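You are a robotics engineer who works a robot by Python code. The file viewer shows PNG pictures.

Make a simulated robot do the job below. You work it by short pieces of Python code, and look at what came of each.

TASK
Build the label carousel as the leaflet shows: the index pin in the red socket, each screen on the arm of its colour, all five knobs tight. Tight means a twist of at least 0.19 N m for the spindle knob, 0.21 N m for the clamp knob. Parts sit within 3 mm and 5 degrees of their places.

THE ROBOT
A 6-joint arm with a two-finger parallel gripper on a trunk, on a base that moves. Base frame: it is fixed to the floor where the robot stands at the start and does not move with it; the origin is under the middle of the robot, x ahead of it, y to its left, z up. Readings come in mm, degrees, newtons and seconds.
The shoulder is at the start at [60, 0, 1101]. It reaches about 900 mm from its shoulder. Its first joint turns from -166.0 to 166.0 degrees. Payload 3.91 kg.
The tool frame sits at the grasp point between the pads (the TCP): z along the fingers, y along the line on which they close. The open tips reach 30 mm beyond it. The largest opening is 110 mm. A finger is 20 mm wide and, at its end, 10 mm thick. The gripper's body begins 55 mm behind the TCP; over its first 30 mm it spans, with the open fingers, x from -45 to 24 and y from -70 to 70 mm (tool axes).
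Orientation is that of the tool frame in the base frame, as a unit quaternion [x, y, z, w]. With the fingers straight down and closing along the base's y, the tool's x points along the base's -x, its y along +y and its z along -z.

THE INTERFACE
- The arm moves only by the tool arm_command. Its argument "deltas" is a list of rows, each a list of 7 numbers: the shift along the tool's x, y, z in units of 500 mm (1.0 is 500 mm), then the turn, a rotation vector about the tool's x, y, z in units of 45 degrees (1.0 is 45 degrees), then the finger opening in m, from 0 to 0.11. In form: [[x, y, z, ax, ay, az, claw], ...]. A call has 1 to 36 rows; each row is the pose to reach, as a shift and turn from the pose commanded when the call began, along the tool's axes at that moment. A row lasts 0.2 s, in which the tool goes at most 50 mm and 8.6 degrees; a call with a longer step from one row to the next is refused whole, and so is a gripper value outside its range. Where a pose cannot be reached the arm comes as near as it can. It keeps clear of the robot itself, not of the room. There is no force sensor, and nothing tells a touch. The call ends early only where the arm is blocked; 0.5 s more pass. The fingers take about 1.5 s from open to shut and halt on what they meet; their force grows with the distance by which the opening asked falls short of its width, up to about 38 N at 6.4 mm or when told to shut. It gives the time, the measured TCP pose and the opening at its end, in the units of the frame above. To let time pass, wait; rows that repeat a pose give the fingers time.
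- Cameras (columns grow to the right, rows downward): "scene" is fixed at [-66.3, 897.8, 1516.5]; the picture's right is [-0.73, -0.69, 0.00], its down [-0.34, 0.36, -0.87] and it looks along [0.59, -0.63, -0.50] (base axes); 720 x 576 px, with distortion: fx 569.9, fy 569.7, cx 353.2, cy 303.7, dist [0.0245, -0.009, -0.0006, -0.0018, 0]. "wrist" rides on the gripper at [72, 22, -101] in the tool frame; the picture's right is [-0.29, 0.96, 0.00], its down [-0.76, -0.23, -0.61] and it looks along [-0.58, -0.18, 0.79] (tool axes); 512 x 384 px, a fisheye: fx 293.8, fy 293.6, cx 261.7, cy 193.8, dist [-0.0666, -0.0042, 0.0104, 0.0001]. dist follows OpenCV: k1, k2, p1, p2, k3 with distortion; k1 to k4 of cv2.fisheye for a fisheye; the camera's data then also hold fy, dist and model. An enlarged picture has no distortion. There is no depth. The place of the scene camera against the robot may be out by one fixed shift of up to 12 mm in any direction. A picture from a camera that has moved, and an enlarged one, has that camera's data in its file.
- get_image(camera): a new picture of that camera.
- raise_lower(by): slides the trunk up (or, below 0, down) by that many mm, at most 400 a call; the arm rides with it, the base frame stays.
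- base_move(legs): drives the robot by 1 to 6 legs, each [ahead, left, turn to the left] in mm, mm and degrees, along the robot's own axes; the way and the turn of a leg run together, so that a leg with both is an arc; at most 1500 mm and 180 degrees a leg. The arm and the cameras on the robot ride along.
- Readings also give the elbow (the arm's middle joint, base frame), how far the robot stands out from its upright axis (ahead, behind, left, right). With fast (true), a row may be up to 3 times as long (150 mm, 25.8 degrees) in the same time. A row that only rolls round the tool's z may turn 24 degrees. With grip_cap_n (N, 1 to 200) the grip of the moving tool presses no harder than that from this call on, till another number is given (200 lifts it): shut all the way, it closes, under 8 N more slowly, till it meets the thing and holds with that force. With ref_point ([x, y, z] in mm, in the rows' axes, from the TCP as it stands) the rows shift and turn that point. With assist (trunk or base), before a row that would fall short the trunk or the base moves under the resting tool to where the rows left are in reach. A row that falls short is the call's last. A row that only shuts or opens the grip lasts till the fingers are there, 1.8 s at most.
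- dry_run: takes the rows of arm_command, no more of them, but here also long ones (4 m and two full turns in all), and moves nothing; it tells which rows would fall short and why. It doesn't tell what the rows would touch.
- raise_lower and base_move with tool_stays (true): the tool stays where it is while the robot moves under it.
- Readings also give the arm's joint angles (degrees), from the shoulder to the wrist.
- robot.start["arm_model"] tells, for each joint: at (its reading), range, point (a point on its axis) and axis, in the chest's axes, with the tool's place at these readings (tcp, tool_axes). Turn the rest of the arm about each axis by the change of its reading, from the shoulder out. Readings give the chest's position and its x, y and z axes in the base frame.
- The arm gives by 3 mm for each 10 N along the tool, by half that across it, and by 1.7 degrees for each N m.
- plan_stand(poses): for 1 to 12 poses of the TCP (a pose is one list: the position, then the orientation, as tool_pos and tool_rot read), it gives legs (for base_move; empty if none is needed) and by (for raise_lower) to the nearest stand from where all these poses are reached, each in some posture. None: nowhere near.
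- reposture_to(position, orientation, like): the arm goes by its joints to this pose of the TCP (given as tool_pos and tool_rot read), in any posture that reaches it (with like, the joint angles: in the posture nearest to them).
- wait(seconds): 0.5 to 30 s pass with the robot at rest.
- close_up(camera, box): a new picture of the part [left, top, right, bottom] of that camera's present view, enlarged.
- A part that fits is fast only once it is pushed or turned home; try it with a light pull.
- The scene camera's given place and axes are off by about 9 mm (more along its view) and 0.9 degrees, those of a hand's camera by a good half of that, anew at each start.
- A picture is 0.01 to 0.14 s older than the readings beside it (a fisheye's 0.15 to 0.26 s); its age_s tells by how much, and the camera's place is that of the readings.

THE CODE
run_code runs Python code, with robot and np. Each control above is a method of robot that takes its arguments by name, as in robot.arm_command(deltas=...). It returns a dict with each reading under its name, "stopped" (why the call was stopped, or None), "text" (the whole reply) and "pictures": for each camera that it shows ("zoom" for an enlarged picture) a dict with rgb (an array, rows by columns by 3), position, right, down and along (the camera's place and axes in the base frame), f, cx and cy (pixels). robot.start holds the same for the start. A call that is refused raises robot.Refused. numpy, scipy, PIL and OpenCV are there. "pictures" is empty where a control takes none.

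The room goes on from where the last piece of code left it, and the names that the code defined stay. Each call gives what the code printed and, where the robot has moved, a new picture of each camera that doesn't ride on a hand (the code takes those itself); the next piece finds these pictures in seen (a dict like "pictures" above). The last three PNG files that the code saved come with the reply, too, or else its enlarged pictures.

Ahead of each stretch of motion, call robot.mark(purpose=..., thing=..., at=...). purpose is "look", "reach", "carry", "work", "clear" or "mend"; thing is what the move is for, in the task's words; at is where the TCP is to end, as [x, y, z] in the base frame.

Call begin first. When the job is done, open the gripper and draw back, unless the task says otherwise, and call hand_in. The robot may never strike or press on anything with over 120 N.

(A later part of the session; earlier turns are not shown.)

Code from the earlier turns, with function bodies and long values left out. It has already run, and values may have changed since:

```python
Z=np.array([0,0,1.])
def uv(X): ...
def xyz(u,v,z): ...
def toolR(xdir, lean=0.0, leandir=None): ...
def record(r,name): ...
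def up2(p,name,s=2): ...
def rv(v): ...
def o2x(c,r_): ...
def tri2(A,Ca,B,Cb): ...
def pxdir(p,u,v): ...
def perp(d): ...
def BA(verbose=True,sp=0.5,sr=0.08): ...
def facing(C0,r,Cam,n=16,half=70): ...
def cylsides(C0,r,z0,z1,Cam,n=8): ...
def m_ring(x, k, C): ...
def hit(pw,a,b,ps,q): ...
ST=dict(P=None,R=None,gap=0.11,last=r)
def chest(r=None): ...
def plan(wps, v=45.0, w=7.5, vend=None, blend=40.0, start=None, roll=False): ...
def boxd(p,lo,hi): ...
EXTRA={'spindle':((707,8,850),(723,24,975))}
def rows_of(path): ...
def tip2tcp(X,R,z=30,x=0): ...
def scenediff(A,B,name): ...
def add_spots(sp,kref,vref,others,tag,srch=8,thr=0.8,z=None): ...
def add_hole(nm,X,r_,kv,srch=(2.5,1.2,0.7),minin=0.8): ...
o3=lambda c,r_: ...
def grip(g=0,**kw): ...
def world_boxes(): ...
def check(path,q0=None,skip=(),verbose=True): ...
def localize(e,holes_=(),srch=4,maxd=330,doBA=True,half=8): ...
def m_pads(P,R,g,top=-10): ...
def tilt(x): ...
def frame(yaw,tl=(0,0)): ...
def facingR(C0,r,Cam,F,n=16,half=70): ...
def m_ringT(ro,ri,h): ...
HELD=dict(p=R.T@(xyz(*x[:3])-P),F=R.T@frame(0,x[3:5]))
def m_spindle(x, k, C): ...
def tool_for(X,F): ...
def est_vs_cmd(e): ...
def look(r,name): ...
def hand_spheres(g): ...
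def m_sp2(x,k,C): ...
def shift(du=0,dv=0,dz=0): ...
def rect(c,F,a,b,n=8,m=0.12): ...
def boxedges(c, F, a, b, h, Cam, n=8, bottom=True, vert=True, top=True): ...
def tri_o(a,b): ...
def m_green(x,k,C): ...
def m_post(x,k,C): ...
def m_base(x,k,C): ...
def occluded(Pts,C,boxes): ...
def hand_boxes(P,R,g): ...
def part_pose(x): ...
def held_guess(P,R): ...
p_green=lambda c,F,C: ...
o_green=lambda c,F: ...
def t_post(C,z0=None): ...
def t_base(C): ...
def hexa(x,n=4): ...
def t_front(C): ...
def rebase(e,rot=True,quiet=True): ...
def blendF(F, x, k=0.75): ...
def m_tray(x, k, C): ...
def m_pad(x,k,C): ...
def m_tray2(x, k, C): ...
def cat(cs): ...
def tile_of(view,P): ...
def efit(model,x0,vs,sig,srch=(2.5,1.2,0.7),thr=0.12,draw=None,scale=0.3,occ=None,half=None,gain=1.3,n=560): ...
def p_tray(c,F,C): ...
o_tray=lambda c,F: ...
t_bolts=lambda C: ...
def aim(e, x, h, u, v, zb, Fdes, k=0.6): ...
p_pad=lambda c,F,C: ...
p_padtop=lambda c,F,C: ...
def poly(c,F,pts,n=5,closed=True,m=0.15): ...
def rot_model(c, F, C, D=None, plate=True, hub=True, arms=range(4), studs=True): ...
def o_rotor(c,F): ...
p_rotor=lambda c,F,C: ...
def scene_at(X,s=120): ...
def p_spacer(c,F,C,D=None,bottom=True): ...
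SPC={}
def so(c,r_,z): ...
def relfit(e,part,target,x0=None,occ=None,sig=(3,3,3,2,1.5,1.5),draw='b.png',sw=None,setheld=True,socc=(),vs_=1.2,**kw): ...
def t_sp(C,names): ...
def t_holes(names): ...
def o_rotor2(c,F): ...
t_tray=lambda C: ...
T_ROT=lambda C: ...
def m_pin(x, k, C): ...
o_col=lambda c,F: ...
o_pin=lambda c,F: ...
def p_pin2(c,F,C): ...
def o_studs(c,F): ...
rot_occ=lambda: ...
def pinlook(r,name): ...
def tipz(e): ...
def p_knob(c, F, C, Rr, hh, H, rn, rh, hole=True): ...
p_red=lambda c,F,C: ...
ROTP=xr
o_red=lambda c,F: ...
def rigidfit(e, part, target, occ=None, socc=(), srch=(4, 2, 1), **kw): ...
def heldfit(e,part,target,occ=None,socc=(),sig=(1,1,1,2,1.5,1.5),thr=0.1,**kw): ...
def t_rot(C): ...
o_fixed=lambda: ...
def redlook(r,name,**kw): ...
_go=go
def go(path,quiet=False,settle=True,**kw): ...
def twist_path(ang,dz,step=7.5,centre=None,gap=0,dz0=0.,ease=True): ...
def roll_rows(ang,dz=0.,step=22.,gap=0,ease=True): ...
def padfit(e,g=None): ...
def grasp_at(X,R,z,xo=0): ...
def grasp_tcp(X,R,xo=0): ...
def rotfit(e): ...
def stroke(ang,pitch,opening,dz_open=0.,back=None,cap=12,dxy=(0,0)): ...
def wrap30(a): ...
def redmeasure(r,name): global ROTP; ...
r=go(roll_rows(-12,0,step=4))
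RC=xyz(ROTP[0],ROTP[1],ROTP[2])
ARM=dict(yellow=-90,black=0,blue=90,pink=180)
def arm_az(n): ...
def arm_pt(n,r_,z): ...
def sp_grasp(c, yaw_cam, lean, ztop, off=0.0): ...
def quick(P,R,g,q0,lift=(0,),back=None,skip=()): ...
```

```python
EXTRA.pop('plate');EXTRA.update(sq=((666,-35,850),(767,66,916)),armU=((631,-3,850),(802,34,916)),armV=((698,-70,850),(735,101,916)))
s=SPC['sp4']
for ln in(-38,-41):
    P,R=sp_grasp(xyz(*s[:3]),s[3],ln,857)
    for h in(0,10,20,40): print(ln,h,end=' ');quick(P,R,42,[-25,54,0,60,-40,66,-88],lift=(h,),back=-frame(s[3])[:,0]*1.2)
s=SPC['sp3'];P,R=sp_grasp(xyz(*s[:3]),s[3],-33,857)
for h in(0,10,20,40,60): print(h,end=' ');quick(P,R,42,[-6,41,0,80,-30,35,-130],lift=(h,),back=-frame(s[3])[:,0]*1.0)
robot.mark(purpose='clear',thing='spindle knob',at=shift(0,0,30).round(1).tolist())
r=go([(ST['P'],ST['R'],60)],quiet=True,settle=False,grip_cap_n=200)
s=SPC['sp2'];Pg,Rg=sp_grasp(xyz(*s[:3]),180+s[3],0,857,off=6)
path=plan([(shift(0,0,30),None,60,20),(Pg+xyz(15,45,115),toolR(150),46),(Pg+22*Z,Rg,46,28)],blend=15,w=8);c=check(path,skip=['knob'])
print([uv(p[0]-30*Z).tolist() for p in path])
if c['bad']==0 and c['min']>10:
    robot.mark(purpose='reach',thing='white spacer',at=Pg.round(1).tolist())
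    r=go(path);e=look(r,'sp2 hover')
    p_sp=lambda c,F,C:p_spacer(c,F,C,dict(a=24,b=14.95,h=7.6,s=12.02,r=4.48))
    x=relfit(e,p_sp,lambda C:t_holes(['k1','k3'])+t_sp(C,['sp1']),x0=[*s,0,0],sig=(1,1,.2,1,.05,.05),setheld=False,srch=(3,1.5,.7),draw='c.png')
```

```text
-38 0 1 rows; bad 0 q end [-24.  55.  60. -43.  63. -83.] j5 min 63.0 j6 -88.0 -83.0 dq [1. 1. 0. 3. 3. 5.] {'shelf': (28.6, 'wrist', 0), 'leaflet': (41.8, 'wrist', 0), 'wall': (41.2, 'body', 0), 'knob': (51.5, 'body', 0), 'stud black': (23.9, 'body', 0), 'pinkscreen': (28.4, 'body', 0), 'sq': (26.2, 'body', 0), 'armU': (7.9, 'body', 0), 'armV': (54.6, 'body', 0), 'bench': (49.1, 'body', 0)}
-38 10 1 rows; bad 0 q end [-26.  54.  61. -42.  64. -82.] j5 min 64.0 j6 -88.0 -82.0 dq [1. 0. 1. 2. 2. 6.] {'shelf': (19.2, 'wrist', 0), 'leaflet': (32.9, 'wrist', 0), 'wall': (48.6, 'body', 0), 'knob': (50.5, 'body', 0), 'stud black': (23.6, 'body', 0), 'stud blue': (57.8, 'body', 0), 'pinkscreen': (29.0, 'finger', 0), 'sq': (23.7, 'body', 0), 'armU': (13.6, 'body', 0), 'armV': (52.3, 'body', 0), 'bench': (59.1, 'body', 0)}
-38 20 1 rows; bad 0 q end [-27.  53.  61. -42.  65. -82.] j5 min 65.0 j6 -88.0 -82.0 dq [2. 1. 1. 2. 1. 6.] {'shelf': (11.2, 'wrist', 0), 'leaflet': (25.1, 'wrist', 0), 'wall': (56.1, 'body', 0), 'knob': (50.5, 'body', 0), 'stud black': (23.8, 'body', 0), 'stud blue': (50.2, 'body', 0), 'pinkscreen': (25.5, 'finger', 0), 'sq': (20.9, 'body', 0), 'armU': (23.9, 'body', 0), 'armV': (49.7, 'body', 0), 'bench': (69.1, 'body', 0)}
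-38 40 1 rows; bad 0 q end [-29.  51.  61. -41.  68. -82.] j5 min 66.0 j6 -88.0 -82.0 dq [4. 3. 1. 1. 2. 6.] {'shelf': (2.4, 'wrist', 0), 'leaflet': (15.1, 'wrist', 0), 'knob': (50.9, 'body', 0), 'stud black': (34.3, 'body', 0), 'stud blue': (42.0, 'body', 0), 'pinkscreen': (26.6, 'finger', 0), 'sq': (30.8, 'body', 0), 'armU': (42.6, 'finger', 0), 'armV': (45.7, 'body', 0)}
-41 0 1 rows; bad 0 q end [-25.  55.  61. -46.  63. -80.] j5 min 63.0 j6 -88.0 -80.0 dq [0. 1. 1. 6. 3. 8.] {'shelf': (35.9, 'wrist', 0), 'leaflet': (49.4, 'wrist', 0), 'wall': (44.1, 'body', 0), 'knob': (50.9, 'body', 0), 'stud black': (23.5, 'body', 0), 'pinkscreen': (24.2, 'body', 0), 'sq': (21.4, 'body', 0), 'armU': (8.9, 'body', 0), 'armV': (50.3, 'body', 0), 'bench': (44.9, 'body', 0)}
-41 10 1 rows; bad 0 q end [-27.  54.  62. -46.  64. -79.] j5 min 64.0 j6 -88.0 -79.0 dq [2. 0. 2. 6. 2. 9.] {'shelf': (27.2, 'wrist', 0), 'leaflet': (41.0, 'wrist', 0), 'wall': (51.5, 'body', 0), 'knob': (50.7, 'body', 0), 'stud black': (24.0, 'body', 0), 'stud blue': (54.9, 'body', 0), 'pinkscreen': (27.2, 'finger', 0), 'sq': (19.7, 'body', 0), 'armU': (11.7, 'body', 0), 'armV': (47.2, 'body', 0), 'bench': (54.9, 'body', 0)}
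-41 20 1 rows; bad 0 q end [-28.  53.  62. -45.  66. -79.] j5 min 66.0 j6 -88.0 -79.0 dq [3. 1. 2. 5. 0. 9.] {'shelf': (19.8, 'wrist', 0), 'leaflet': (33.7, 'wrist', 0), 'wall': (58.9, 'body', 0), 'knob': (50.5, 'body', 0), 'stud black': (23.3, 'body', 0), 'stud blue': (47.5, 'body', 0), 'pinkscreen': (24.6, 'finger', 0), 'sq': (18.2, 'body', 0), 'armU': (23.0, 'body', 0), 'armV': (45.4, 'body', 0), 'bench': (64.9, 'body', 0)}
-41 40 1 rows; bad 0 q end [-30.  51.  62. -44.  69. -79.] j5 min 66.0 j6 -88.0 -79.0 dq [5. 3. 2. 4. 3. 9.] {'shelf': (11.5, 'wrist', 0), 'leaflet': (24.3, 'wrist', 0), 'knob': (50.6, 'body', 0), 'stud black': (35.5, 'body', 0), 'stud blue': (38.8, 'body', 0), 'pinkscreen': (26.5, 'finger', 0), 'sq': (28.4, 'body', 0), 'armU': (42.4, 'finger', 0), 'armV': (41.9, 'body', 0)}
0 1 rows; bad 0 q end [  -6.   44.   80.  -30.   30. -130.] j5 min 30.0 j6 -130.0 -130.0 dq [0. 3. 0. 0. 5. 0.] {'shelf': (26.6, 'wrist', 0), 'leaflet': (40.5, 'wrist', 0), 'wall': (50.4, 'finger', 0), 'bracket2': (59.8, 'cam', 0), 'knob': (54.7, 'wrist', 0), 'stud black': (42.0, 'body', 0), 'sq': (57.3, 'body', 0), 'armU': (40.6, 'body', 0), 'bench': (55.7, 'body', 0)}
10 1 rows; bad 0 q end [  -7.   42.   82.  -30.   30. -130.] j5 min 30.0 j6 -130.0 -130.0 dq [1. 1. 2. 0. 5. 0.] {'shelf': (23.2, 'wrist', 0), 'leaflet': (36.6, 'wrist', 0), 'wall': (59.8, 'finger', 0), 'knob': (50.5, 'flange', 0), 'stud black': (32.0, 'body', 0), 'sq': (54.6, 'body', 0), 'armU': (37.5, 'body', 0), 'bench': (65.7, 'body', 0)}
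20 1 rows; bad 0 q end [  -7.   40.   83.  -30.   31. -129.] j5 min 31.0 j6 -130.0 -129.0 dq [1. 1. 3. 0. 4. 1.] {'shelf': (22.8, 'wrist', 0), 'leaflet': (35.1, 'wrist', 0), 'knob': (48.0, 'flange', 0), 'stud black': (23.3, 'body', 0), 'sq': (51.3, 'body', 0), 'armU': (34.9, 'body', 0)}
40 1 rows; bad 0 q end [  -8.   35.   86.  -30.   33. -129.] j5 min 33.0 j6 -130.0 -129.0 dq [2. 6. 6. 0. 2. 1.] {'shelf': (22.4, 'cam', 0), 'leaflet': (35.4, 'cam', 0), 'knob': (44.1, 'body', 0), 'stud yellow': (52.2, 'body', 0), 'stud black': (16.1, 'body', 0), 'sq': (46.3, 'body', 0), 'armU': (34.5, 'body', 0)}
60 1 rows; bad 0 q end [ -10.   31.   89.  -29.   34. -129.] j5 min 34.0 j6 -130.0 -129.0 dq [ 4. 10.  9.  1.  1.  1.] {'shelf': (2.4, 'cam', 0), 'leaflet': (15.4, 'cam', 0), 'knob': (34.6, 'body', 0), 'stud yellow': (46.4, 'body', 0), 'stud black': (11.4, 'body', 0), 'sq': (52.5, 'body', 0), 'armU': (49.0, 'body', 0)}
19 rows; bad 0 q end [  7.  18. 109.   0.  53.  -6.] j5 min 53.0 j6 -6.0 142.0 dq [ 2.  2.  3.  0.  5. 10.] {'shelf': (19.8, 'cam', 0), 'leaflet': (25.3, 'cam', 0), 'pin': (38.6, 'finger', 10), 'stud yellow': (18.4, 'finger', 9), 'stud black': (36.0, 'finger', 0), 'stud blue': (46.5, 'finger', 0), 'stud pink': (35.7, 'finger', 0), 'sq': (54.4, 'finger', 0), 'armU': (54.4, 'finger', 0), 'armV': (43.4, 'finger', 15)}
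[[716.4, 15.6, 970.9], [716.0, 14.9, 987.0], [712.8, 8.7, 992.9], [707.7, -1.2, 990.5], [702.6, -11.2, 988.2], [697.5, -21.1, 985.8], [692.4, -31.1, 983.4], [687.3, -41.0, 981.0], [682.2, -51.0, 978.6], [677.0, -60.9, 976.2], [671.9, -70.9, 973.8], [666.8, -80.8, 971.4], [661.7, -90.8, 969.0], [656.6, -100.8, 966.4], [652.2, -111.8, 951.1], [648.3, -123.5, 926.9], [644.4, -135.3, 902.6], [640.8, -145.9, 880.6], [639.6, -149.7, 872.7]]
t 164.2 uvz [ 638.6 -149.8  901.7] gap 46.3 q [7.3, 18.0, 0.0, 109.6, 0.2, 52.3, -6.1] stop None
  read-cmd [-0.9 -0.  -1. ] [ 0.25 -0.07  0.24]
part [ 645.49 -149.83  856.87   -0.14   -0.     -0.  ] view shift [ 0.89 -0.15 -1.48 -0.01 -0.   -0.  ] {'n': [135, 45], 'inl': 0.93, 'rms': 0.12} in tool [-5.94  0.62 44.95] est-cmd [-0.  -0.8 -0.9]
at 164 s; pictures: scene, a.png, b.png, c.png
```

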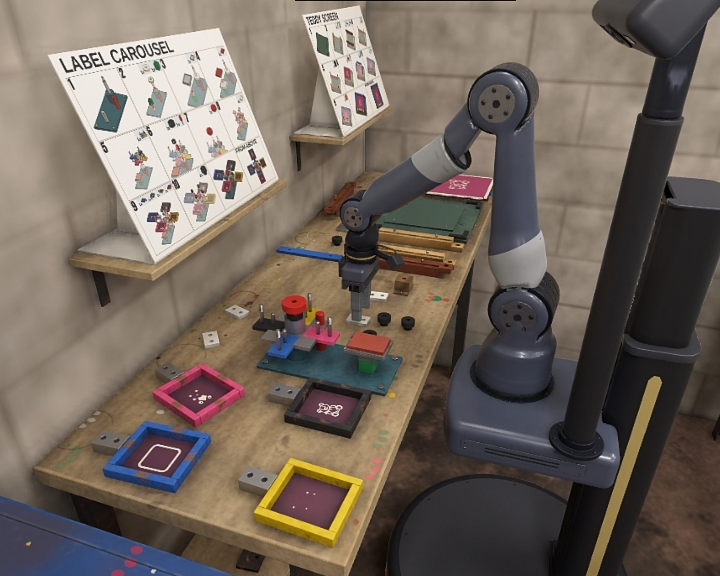

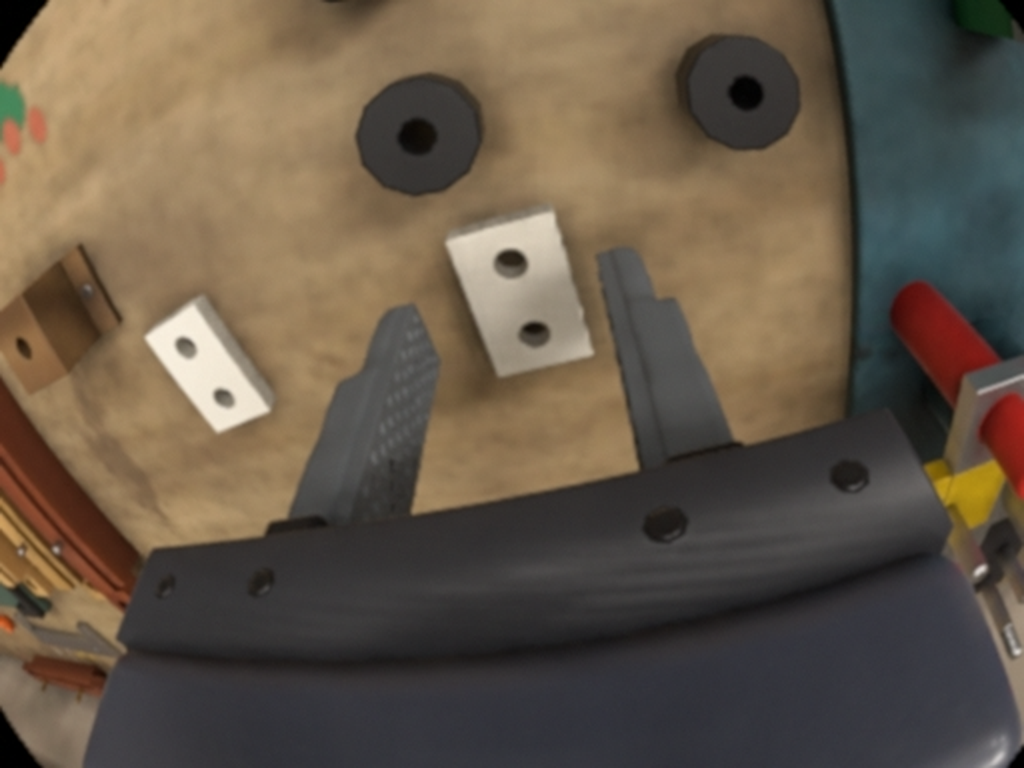

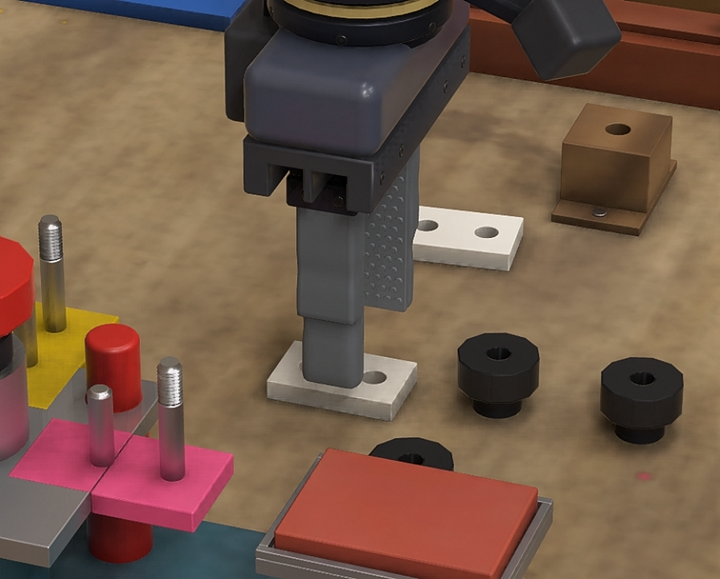

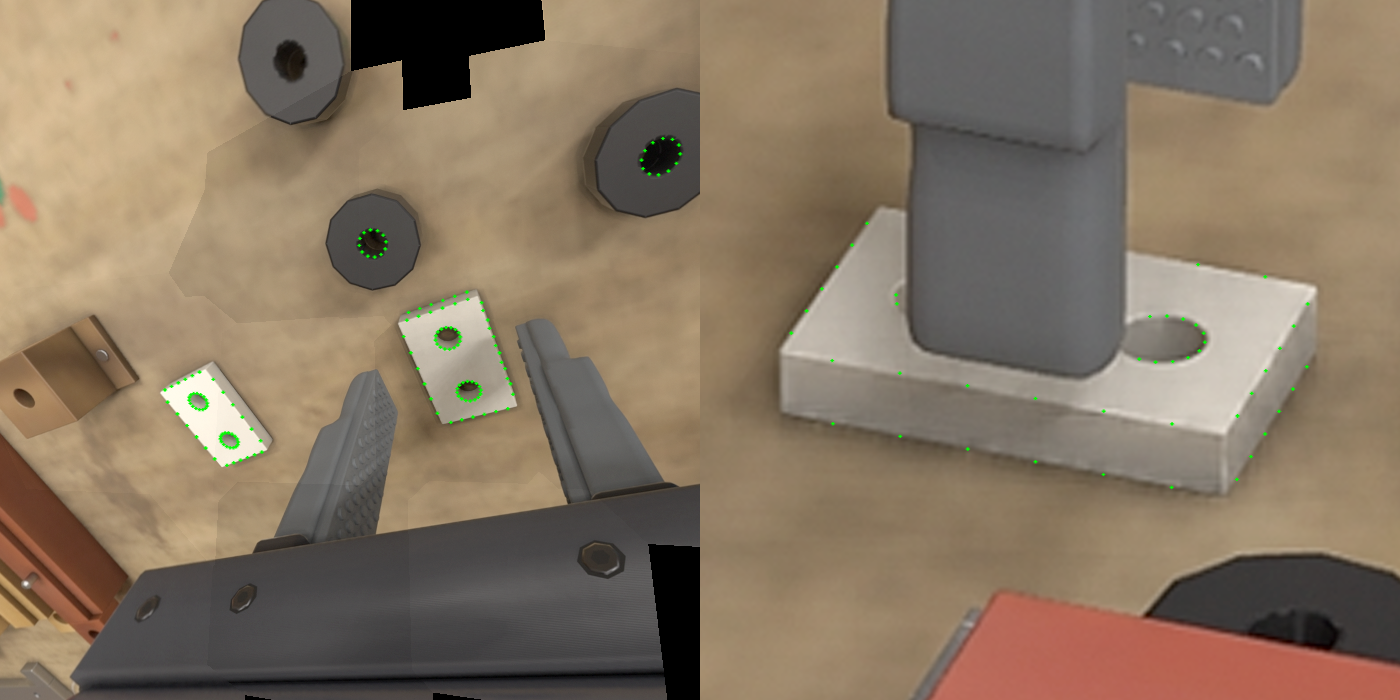

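```python
o_sp=lambda c,F:[(c-4*F[:,2],F,(23.6,14.6,3.6))]
def o_all(): return o_fixed()+o_red(xyz(716.4,15.5,978),frame(0))+PLACED
PLACED=[]
def t_rot(C): return rot_model(*part_pose(ROTP),C,hub=False)[:-1]
def plook(r,name,part,occ,X,**kw):
    e=record(r,name);e['sp']=scene_at(X);x=heldfit(e,part,t_rot,occ=occ,socc=o_all(),**kw);return e,x
def near_yaw(y,target,per=180): return y+(target-y+per/2)%per-per/2
def arm_err(x,n,h,rc=59.16):
    c,F=part_pose(x);b=c-h*F[:,2];G=frame(arm_az(n));d=(b-arm_pt(n,rc,0))@G
    print('   %s: radial %.2f side %.2f yaw %.2f tilt %s bottom z %.2f'%(n,d[0],d[1],x[3]-near_yaw(x[3],arm_az(n)),x[4:6].round(2),b[2]));return d[0],d[1],b[2]
s=x[:4];rebase(e)
Pg,Rg=sp_grasp(xyz(*s[:3]),180+s[3],0,s[2]+0.3,off=6)
r=go(plan([(Pg,Rg,40,11)])+[(Pg,Rg,0)],settle=False)
e=record(r,'sp2 held');x=relfit(e,p_sp,lambda C:t_holes(['k1','k3'])+t_sp(C,['sp1']),x0=[*s,0,0],sig=(2,2,.2,2,.3,.3),draw='c.png')
Ph,Rh=tool_for(arm_pt('yellow',59.16,957.6+8+4.5),frame(arm_az('yellow')+180))
path=plan([(shift(0,0,50),None,None,28),(Ph+xyz(-20,-45,14),Rh,None),(Ph+9*Z,Rh,None,25),(Ph,Rh,None,8)],blend=25,w=8);c=check(path,skip=['stud yellow'])
print([uv(p[0]+p[1]@HELD['p']-8*Z).tolist() for p in path])
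if r['finger_gap']>26 and c['bad']==0 and c['min']>10:
    robot.mark(purpose='carry',thing='white spacer',at=(Ph-47*Z).round(1).tolist())
    r=go(path);e,x=plook(r,'sp2 over yellow',p_sp,o_sp,arm_pt('yellow',50,950));arm_err(x,'yellow',8);up2(e['w'],'a.png')
```

```text
t 165.8 uvz [ 638.9 -149.7  881.4] gap 28.8 q [7.1, 20.8, 0.0, 110.7, 0.0, 48.4, -5.4] stop None
  read-cmd [-0.6  0.1  0.5] [ 0.02 -0.11 -0.23]
part [ 645.64 -149.74  856.92   -0.32   -0.05   -0.07] view shift [ 1.09  0.25 -1.6   0.   -0.02  0.01] {'n': [128, 36], 'inl': 0.97, 'rms': 0.12} in tool [-5.33 -0.02 23.75] est-cmd [ 0.8  0.1 -0.2]
18 rows; bad 0 q end [ -8.  21.  86.  -0.  72. -81.] j5 min 48.0 j6 -84.0 -5.0 dq [3. 3. 2. 0. 5. 7.] {'pin': (27.5, 'finger', 17), 'sq': (48.1, 'finger', 17), 'armV': (37.0, 'body', 0), 'shelf': (45.0, 'body', 16), 'knob': (27.9, 'finger', 17), 'leaflet': (54.8, 'body', 16)}
[[644.8, -149.9, 857.9], [644.9, -149.7, 881.9], [647.1, -147.3, 900.1], [651.5, -142.2, 908.3], [656.3, -136.7, 914.9], [660.9, -131.2, 921.6], [665.5, -125.7, 928.2], [669.9, -120.3, 934.8], [674.3, -115.0, 941.5], [678.7, -109.8, 948.1], [682.9, -104.6, 954.7], [687.2, -99.5, 961.4], [691.4, -94.5, 968.0], [696.5, -86.9, 973.2], [704.2, -71.1, 974.1], [713.5, -50.3, 971.5], [716.5, -43.6, 965.4], [716.5, -43.6, 962.1]]
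t 170.1 uvz [716.1 -47.8 993.2] gap 28.8 q [-8.1, 21.2, 0.0, 86.8, -0.2, 72.0, -80.2] stop None
  read-cmd [-0.4  1.1 -0.7] [-0.13 -0.15 -0.17]
rigid [717.04 -41.91 969.82  89.61  -0.16  -0.06] [ 0.7   2.36  0.22  0.03 -0.03 -0.04] {'n': [74, 46], 'inl': 0.9, 'rms': 0.11}
part [716.91 -41.9  969.85  89.7   -0.27  -0.37] view shift [ 0.04  0.06 -0.04 -0.01  0.01  0.02] {'n': [130, 43], 'inl': 0.94, 'rms': 0.13} in tool [-5.27  0.14 23.69] est-cmd [ 0.5  1.8 -0.3]
   yellow: radial -1.65 side 0.45 yaw -0.27 tilt [-0.27 -0.37] bottom z 961.85
at 170 s; pictures: scene, c.png, b.png, a.png
```

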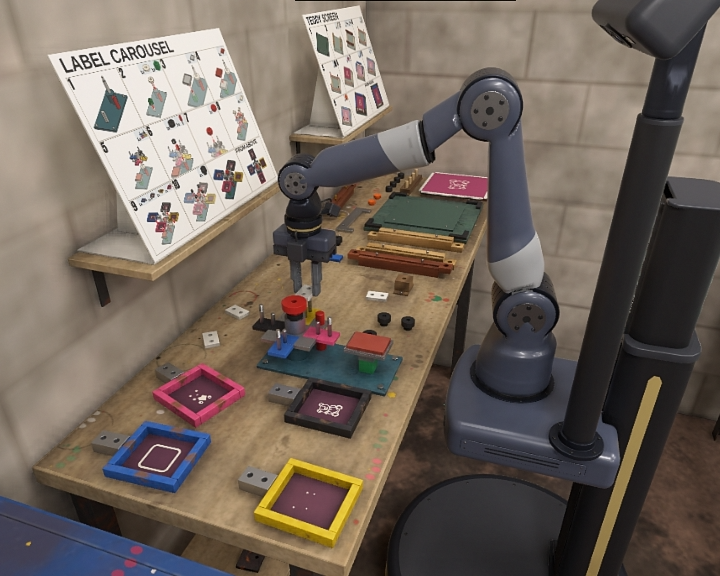

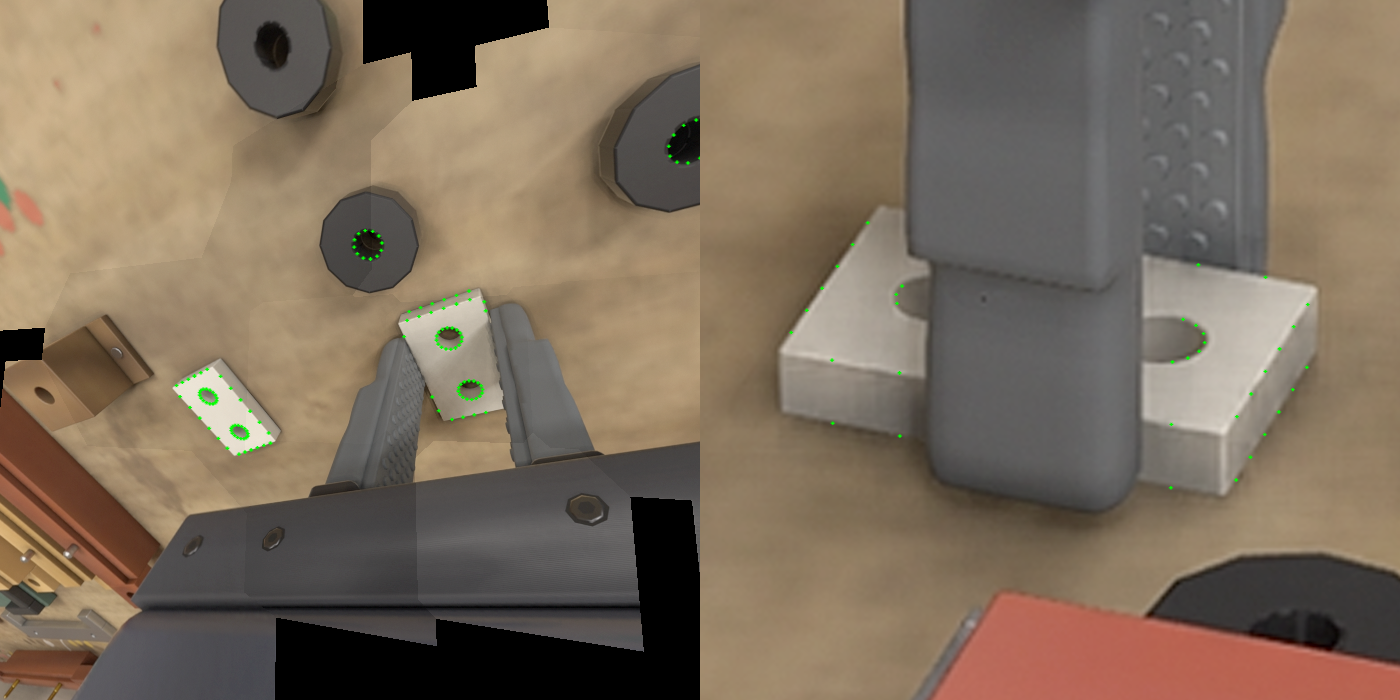

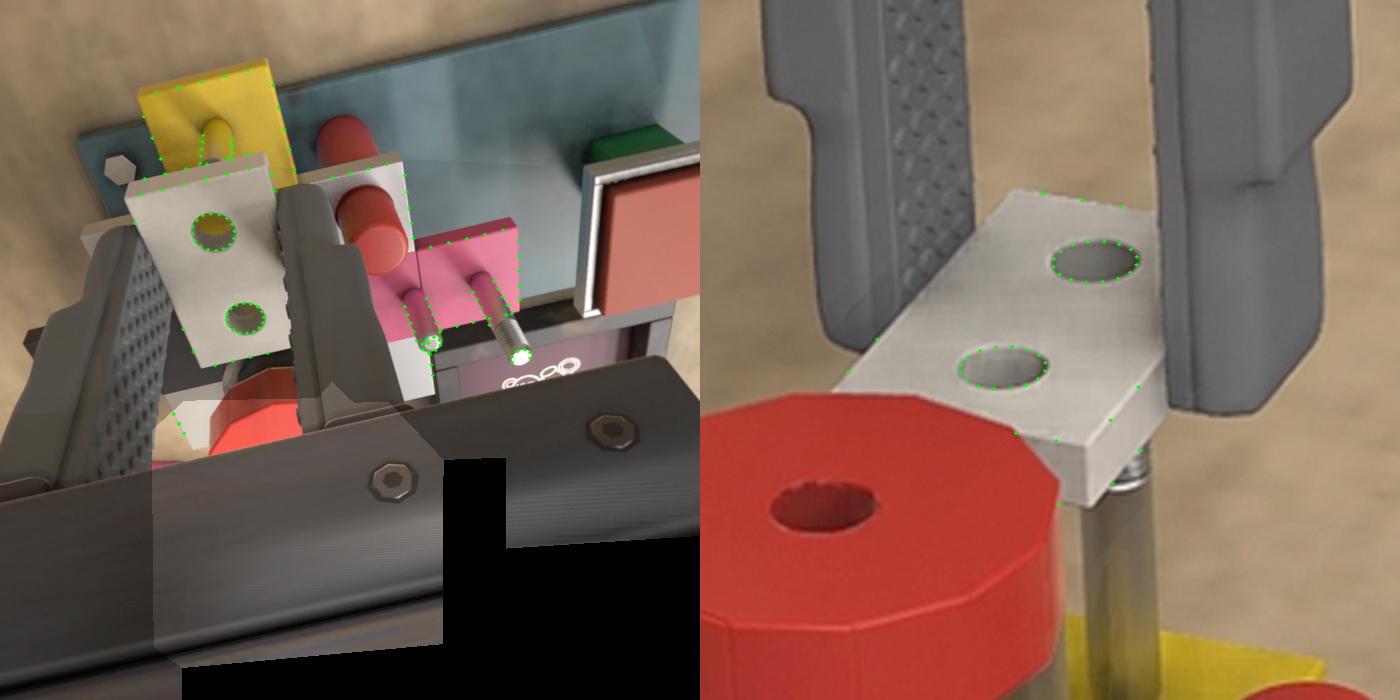

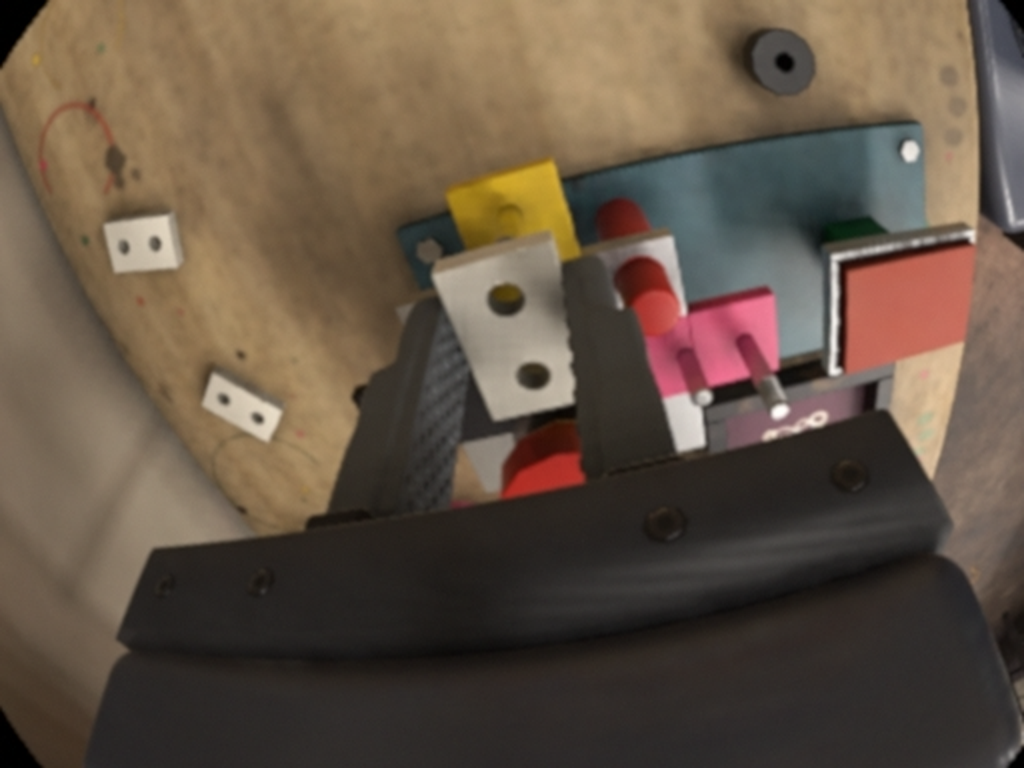

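```python
def thread_on(e,x,n,part,occ,h,zhome,rc=59.16,checks=(953.8,938.6),ktilt=0.6,press=0.6):
    Fd=frame(near_yaw(arm_az(n),x[3]));T=uv(arm_pt(n,rc,0));c,F=part_pose(x);z0=(c-h*F[:,2])[2]
    P1,R1=aim(e,x,h,T[0],T[1],min(z0-1,959.6),Fd,ktilt);zc=min(z0-1,959.6)
    # finer target than uv() rounds to
    d=arm_pt(n,rc,0)-xyz(T[0],T[1],0);P1=P1+d*[1,1,0]
    first=True
    for zt in checks:
        if first: path=plan([(P1,R1,None,4),(P1+(zt-zc)*Z,R1,None,3)],blend=0.5);first=False
        else: path=plan([(ST['P']+corr+(zt-zb+5)*Z,None,None,8),(ST['P']+corr+(zt-zb)*Z,None,None,3.5)],blend=2)
        r=go(path,quiet=True);e,x=plook(r,'on '+n,part,occ,arm_pt(n,55,zt),sig=(.5,.5,.7,1,1,1));dr,ds,zb=arm_err(x,n,h,rc)
        corr=-0.6*(frame(arm_az(n))@[dr,ds,0])
        if zb>zt+1.5 or r['stopped']: print('did not follow');return e,x,False
    r=go(plan([(ST['P']+corr+(zhome-zb+3)*Z,None,None,11),(ST['P']+corr+(zhome-zb-press)*Z,None,None,3.5)],blend=2),quiet=True)
    e,x=plook(r,'home '+n,part,occ,arm_pt(n,55,zhome+10),sig=(.5,.5,.7,1,1,1));dr,ds,zb=arm_err(x,n,h,rc)
    return e,x,abs(zb-zhome)<1.5
e,x,ok=thread_on(e,x,'yellow',p_sp,o_sp,8,915.3);print(ok)
```

```text
rigid [716.83 -44.   964.52 -18.32  -0.56  -0.22] [ 1.88  0.52 -0.05 -0.21 -0.06 -0.17] {'n': [110, 22], 'inl': 0.76, 'rms': 0.17}
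part [716.81 -43.87 964.56 -18.65  -0.09   0.51] view shift [-0.03  0.21 -0.05 -0.11 -0.06 -0.06] {'n': [167, 35], 'inl': 0.86, 'rms': 0.16} in tool [-5.29  0.11 23.6 ] est-cmd [ 0.2 -0.1  2.6]
   yellow: radial 0.30 side 0.23 yaw 71.38 tilt [-0.09  0.51] bottom z 956.56
did not follow
False
at 174 s; pictures: scene, b.png
```

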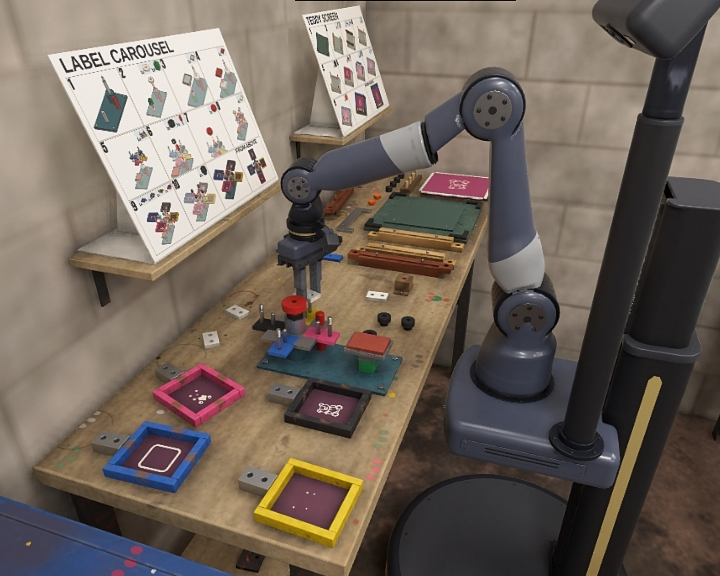

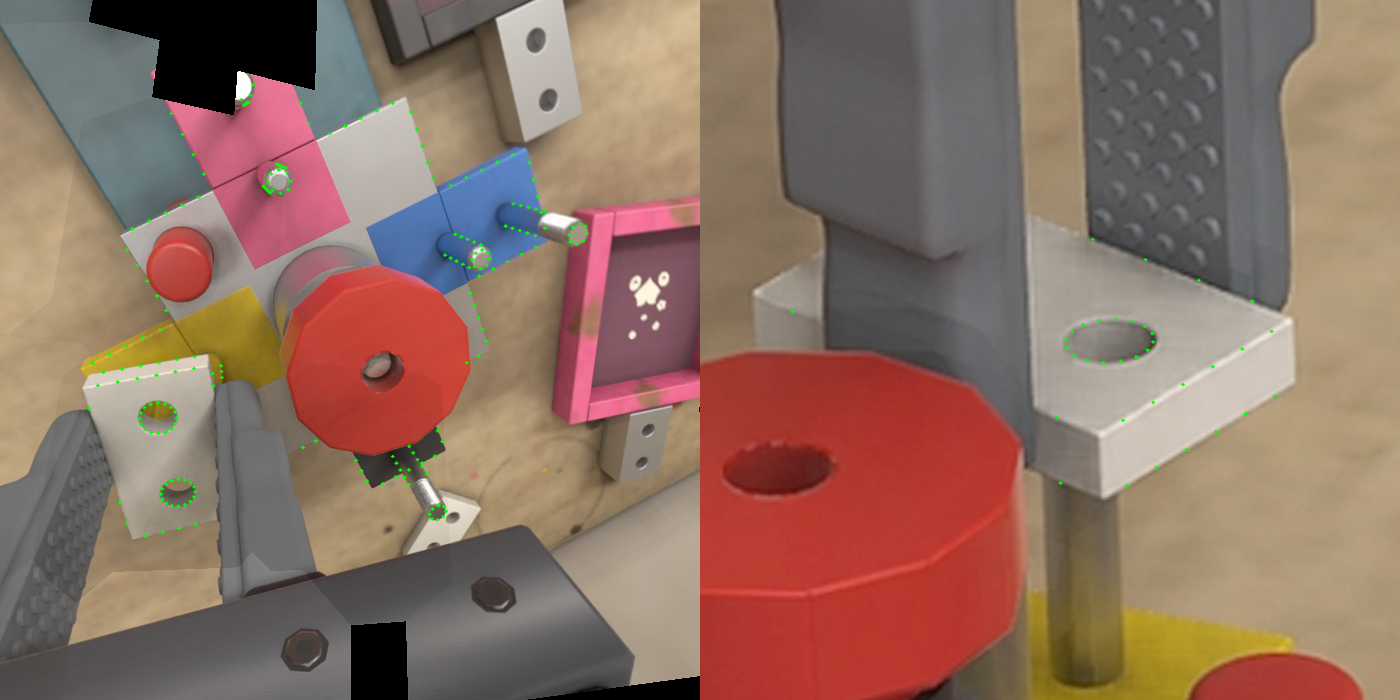

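```python
def thread_on(e,x,n,part,occ,h,zhome,rc=59.16,checks=(953.8,938.6),ktilt=0.6,press=0.6):
    yw=near_yaw(x[3],arm_az(n));assert abs(yw-x[3])<4,(yw,x[3])
    c,F=part_pose(x);z0=(c-h*F[:,2])[2];zc=min(z0-1,959.6);rebase(e)
    Fm=blendF(frame(yw),x,ktilt);Fm=rv([0,0,(yw-x[3])*(1-ktilt)*0.7])@Fm
    P1,R1=tool_for(arm_pt(n,rc,zc)+h*Fm[:,2],Fm);assert np.linalg.norm(P1-ST['P'])<12
    first=True
    for zt in checks:
        if first: path=plan([(P1,R1,None,4),(P1+(zt-zc)*Z,R1,None,3)],blend=0.5);first=False
        else: path=plan([(ST['P']+corr+(zt-zb+5)*Z,None,None,8),(ST['P']+corr+(zt-zb)*Z,None,None,3.5)],blend=2)
        r=go(path,quiet=True);e,x=plook(r,'on '+n,part,occ,arm_pt(n,55,zt),sig=(.5,.5,.7,1,1,1));dr,ds,zb=arm_err(x,n,h,rc)
        corr=-0.6*(frame(arm_az(n))@[dr,ds,0])
        if zb>zt+1.5 or r['stopped']: print('did not follow');return e,x,False
    r=go(plan([(ST['P']+corr+(zhome-zb+3)*Z,None,None,11),(ST['P']+corr+(zhome-zb-press)*Z,None,None,3.5)],blend=2),quiet=True)
    e,x=plook(r,'home '+n,part,occ,arm_pt(n,55,zhome+10),sig=(.5,.5,.7,1,1,1));dr,ds,zb=arm_err(x,n,h,rc)
    return e,x,abs(zb-zhome)<1.5
Ph,Rh=tool_for(arm_pt('yellow',59.16,957.6+8+4.5),frame(arm_az('yellow')+180))
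Pm,Rm=tool_for(arm_pt('yellow',64,957.6+8+7),frame(35))
path=plan([(shift(0,-3,9),None,None,8),(Pm,Rm,None),(Ph,Rh,None)],blend=4,w=8);c=check(path,skip=['stud yellow'])
robot.mark(purpose='mend',thing='white spacer',at=Ph.round(1).tolist())
r=go(path);e,x=plook(r,'sp2 over yellow',p_sp,o_sp,arm_pt('yellow',50,950));arm_err(x,'yellow',8)
```

```text
17 rows; bad 0 q end [ -7.  21.  87.   1.  72. -82.] j5 min 70.0 j6 -82.0 29.0 dq [0. 0. 1. 0. 1. 8.] {'shelf': (39.1, 'body', 12), 'knob': (4.6, 'finger', 0), 'pin': (26.7, 'finger', 13), 'sq': (41.9, 'finger', 0), 'armU': (45.9, 'finger', 0), 'armV': (41.8, 'finger', 0), 'leaflet': (49.6, 'body', 12)}
t 178.1 uvz [715.6 -50.8 992.4] gap 28.8 q [-7.3, 21.0, 0.0, 87.1, 0.9, 71.8, -81.5] stop None
  read-cmd [-1.  -1.6 -1.2] [-0.16 -0.03 -0.21]
rigid [716.69 -44.83 969.83  89.66  -0.11  -0.02] [ 2.16 -0.49 -0.4   0.04  0.08 -0.04] {'n': [72, 45], 'inl': 0.91, 'rms': 0.15}
part [716.74 -44.86 969.78  89.86   0.66  -0.28] view shift [ 0.02 -0.04  0.09 -0.02  0.02 -0.02] {'n': [125, 46], 'inl': 0.93, 'rms': 0.14} in tool [-5.3   0.07 23.74] est-cmd [ 0.2 -1.2 -0.2]
   yellow: radial 1.18 side 0.26 yaw -0.11 tilt [ 0.66 -0.28] bottom z 961.78
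at 178 s; pictures: scene, b.png
```

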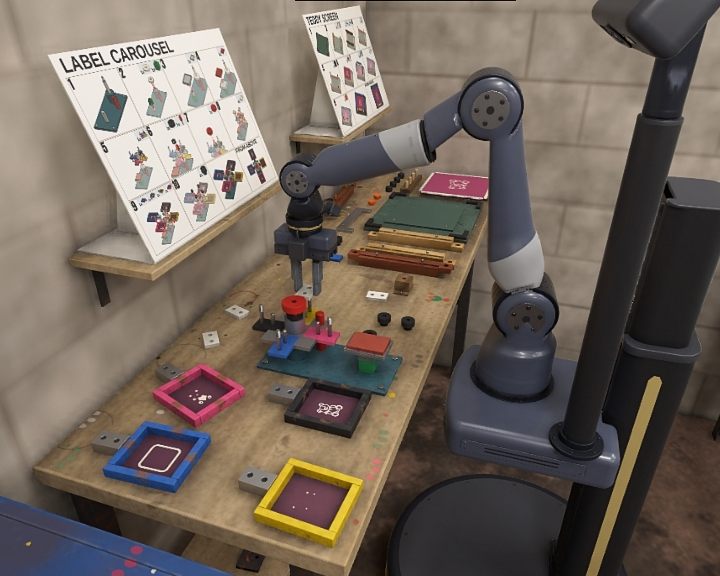

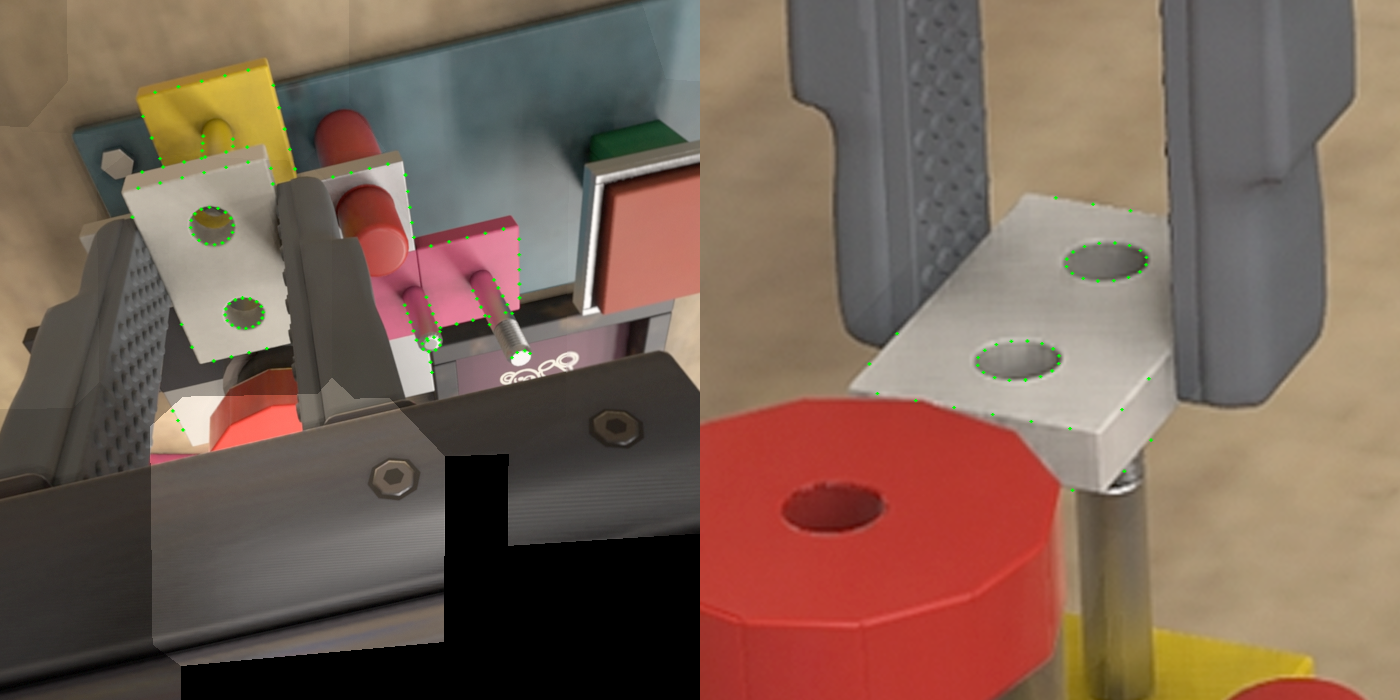

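```python
robot.mark(purpose='carry',thing='white spacer',at=(ST['P']-46.5*Z).round(1).tolist())
e,x,ok=thread_on(e,x,'yellow',p_sp,o_sp,8,915.3);print(ok)
```

```text
rigid [716.72 -43.12 961.99  90.32   0.57  -0.28] [ 0.94  0.63 -1.21  0.07  0.03 -0.16] {'n': [60, 33], 'inl': 0.85, 'rms': 0.16}
part [716.61 -43.17 961.97  90.33   0.82  -0.71] view shift [-0.03 -0.15  0.17  0.03  0.01 -0.06] {'n': [116, 36], 'inl': 0.93, 'rms': 0.16} in tool [-5.39  0.15 23.93] est-cmd [0.2 0.2 0.3]
   yellow: radial -0.53 side 0.20 yaw 0.36 tilt [ 0.82 -0.71] bottom z 953.97
rigid [716.22 -43.3  946.55  90.42   0.84  -0.75] [ 2.3   0.34 -1.81  0.02 -0.02 -0.1 ] {'n': [55, 3], 'inl': 0.97, 'rms': 0.15}
part [716.16 -43.35 946.57  90.29   1.06  -0.51] view shift [-0.07  0.13 -0.22  0.01  0.   -0.04] {'n': [103, 26], 'inl': 0.92, 'rms': 0.14} in tool [-5.21  0.16 23.69] est-cmd [-0.2  0.5  0.1]
   yellow: radial -0.39 side -0.28 yaw 0.32 tilt [ 1.06 -0.51] bottom z 938.57
rigid [716.83 -44.09 923.64  90.43   0.87  -0.51] [ 1.52  2.29 -0.85 -0.01 -0.03 -0.05] {'n': [39, 28], 'inl': 0.71, 'rms': 0.15}
part [716.77 -44.01 923.68  90.36   0.88  -0.44] view shift [ 0.05  0.16 -0.13 -0.01 -0.02 -0.01] {'n': [85, 32], 'inl': 0.79, 'rms': 0.15} in tool [-5.15  0.28 23.52] est-cmd [0.4 0.3 0.9]
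   yellow: radial 0.30 side 0.32 yaw 0.39 tilt [ 0.88 -0.44] bottom z 915.68
True
at 183 s; pictures: scene, b.png
```

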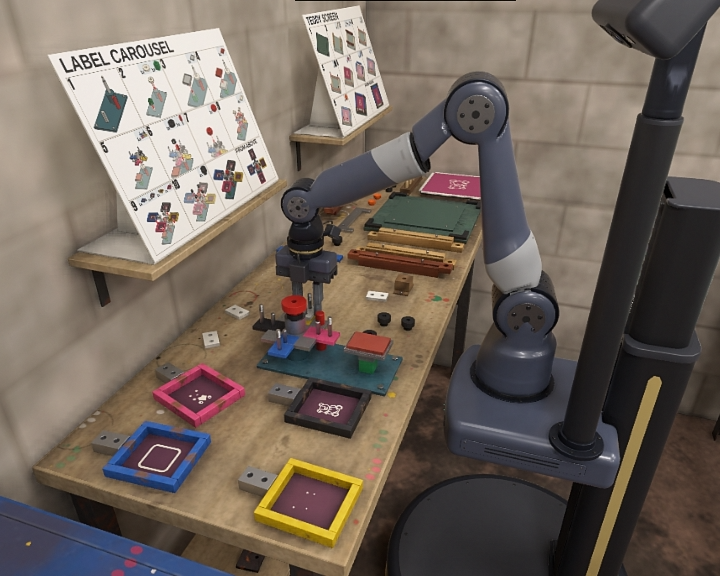

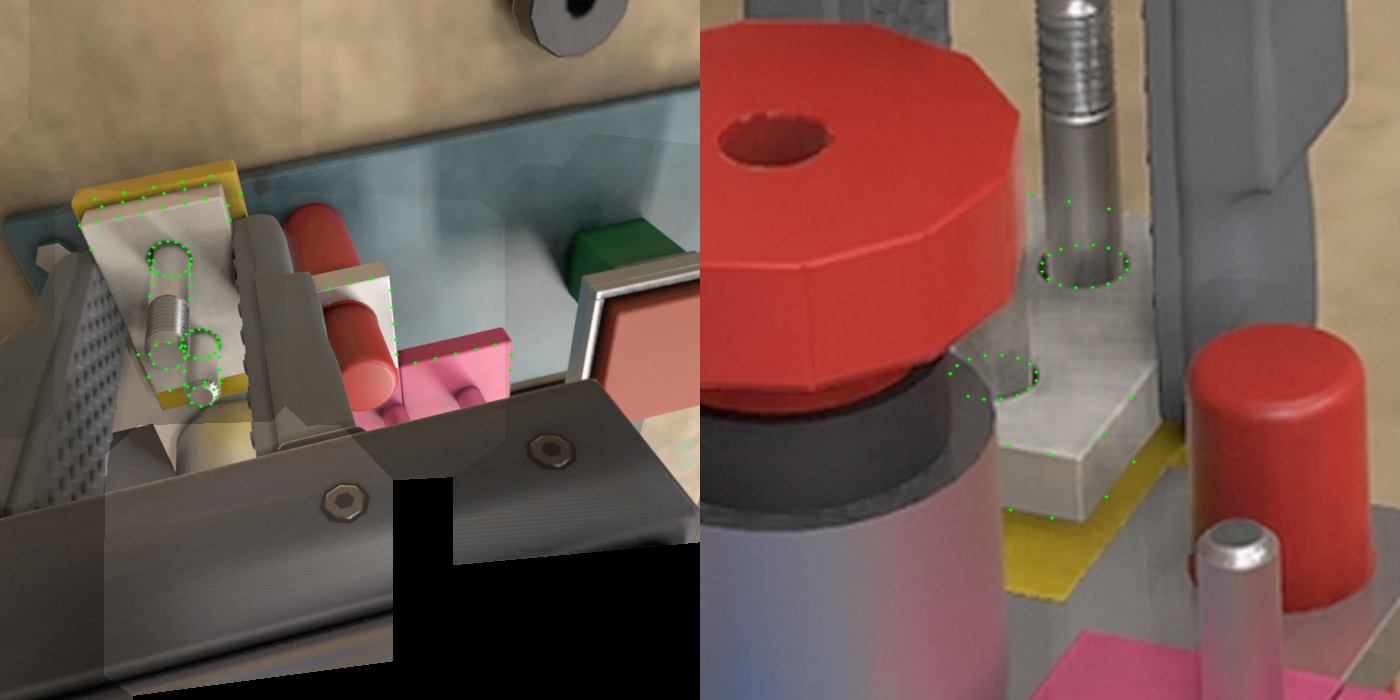

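```python
def placed(n): c=arm_pt(n,59.16,923.3);PLACED.extend(o_sp(c,frame(arm_az(n))))
placed('yellow')
robot.mark(purpose='clear',thing='white spacer',at=shift(0,0,50).round(1).tolist())
r=go([(ST['P'],ST['R'],37)],quiet=True,settle=False)
s=SPC['sp1'];Pg,Rg=sp_grasp(xyz(*s[:3]),180+s[3],10,857.2,off=-3)
path=plan([(shift(0,0,55),None,37,25),(Pg+xyz(5,30,80),Rg,46),(Pg+22*Z,Rg,46,28)],blend=15,w=8);c=check(path,skip=['pin','stud yellow','sq','armV'])
print([uv(p[0]+p[1]@[0,0,30]).tolist() for p in path])
if c['bad']==0 and c['min']>10:
    robot.mark(purpose='reach',thing='white spacer',at=Pg.round(1).tolist())
    r=go(path);e=look(r,'sp1 hover')
    x=relfit(e,p_sp,lambda C:t_holes(['k1','k3']),x0=[*s,0,0],sig=(1,1,.2,1,.05,.05),setheld=False,srch=(3,1.5,.7),draw='c.png')
```

```text
17 rows; bad 0 q end [ 29.  18. 110.   8.  44. -39.] j5 min 44.0 j6 -82.0 -32.0 dq [3. 3. 3. 1. 4. 5.] {'knob': (28.0, 'finger', 0), 'stud black': (55.3, 'body', 0), 'stud pink': (55.8, 'body', 0), 'armU': (38.0, 'finger', 0), 'shelf': (45.1, 'body', 2), 'leaflet': (54.8, 'body', 2)}
[[716.6, -49.4, 924.2], [716.6, -49.4, 946.3], [715.6, -51.8, 966.7], [710.2, -65.8, 967.7], [703.7, -82.6, 964.1], [697.2, -99.4, 960.5], [690.7, -116.4, 957.0], [684.3, -133.3, 953.4], [677.9, -150.4, 949.8], [671.5, -167.5, 946.3], [665.0, -184.7, 942.7], [658.6, -202.0, 939.2], [652.1, -219.4, 935.6], [646.6, -235.6, 927.3], [644.2, -248.5, 904.5], [642.3, -259.8, 882.5], [641.7, -263.9, 874.6]]
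t 188.4 uvz [ 637.6 -263.6  903.8] gap 45.5 q [28.8, 18.2, 0.0, 109.9, 8.6, 43.9, -39.5] stop None
  read-cmd [ 1.1  0.9 -0.4] [0.45 0.03 0.5 ]
part [ 637.73 -264.18  856.93    5.83   -0.     -0.  ] view shift [ 0.52 -1.38 -1.13 -0.03 -0.03  0.01] {'n': [85, 47], 'inl': 0.94, 'rms': 0.13} in tool [ 8.02  0.63 45.38] est-cmd [ 1.2 -0.6 -1.2]
at 188 s; pictures: scene, a.png, b.png, c.png
```

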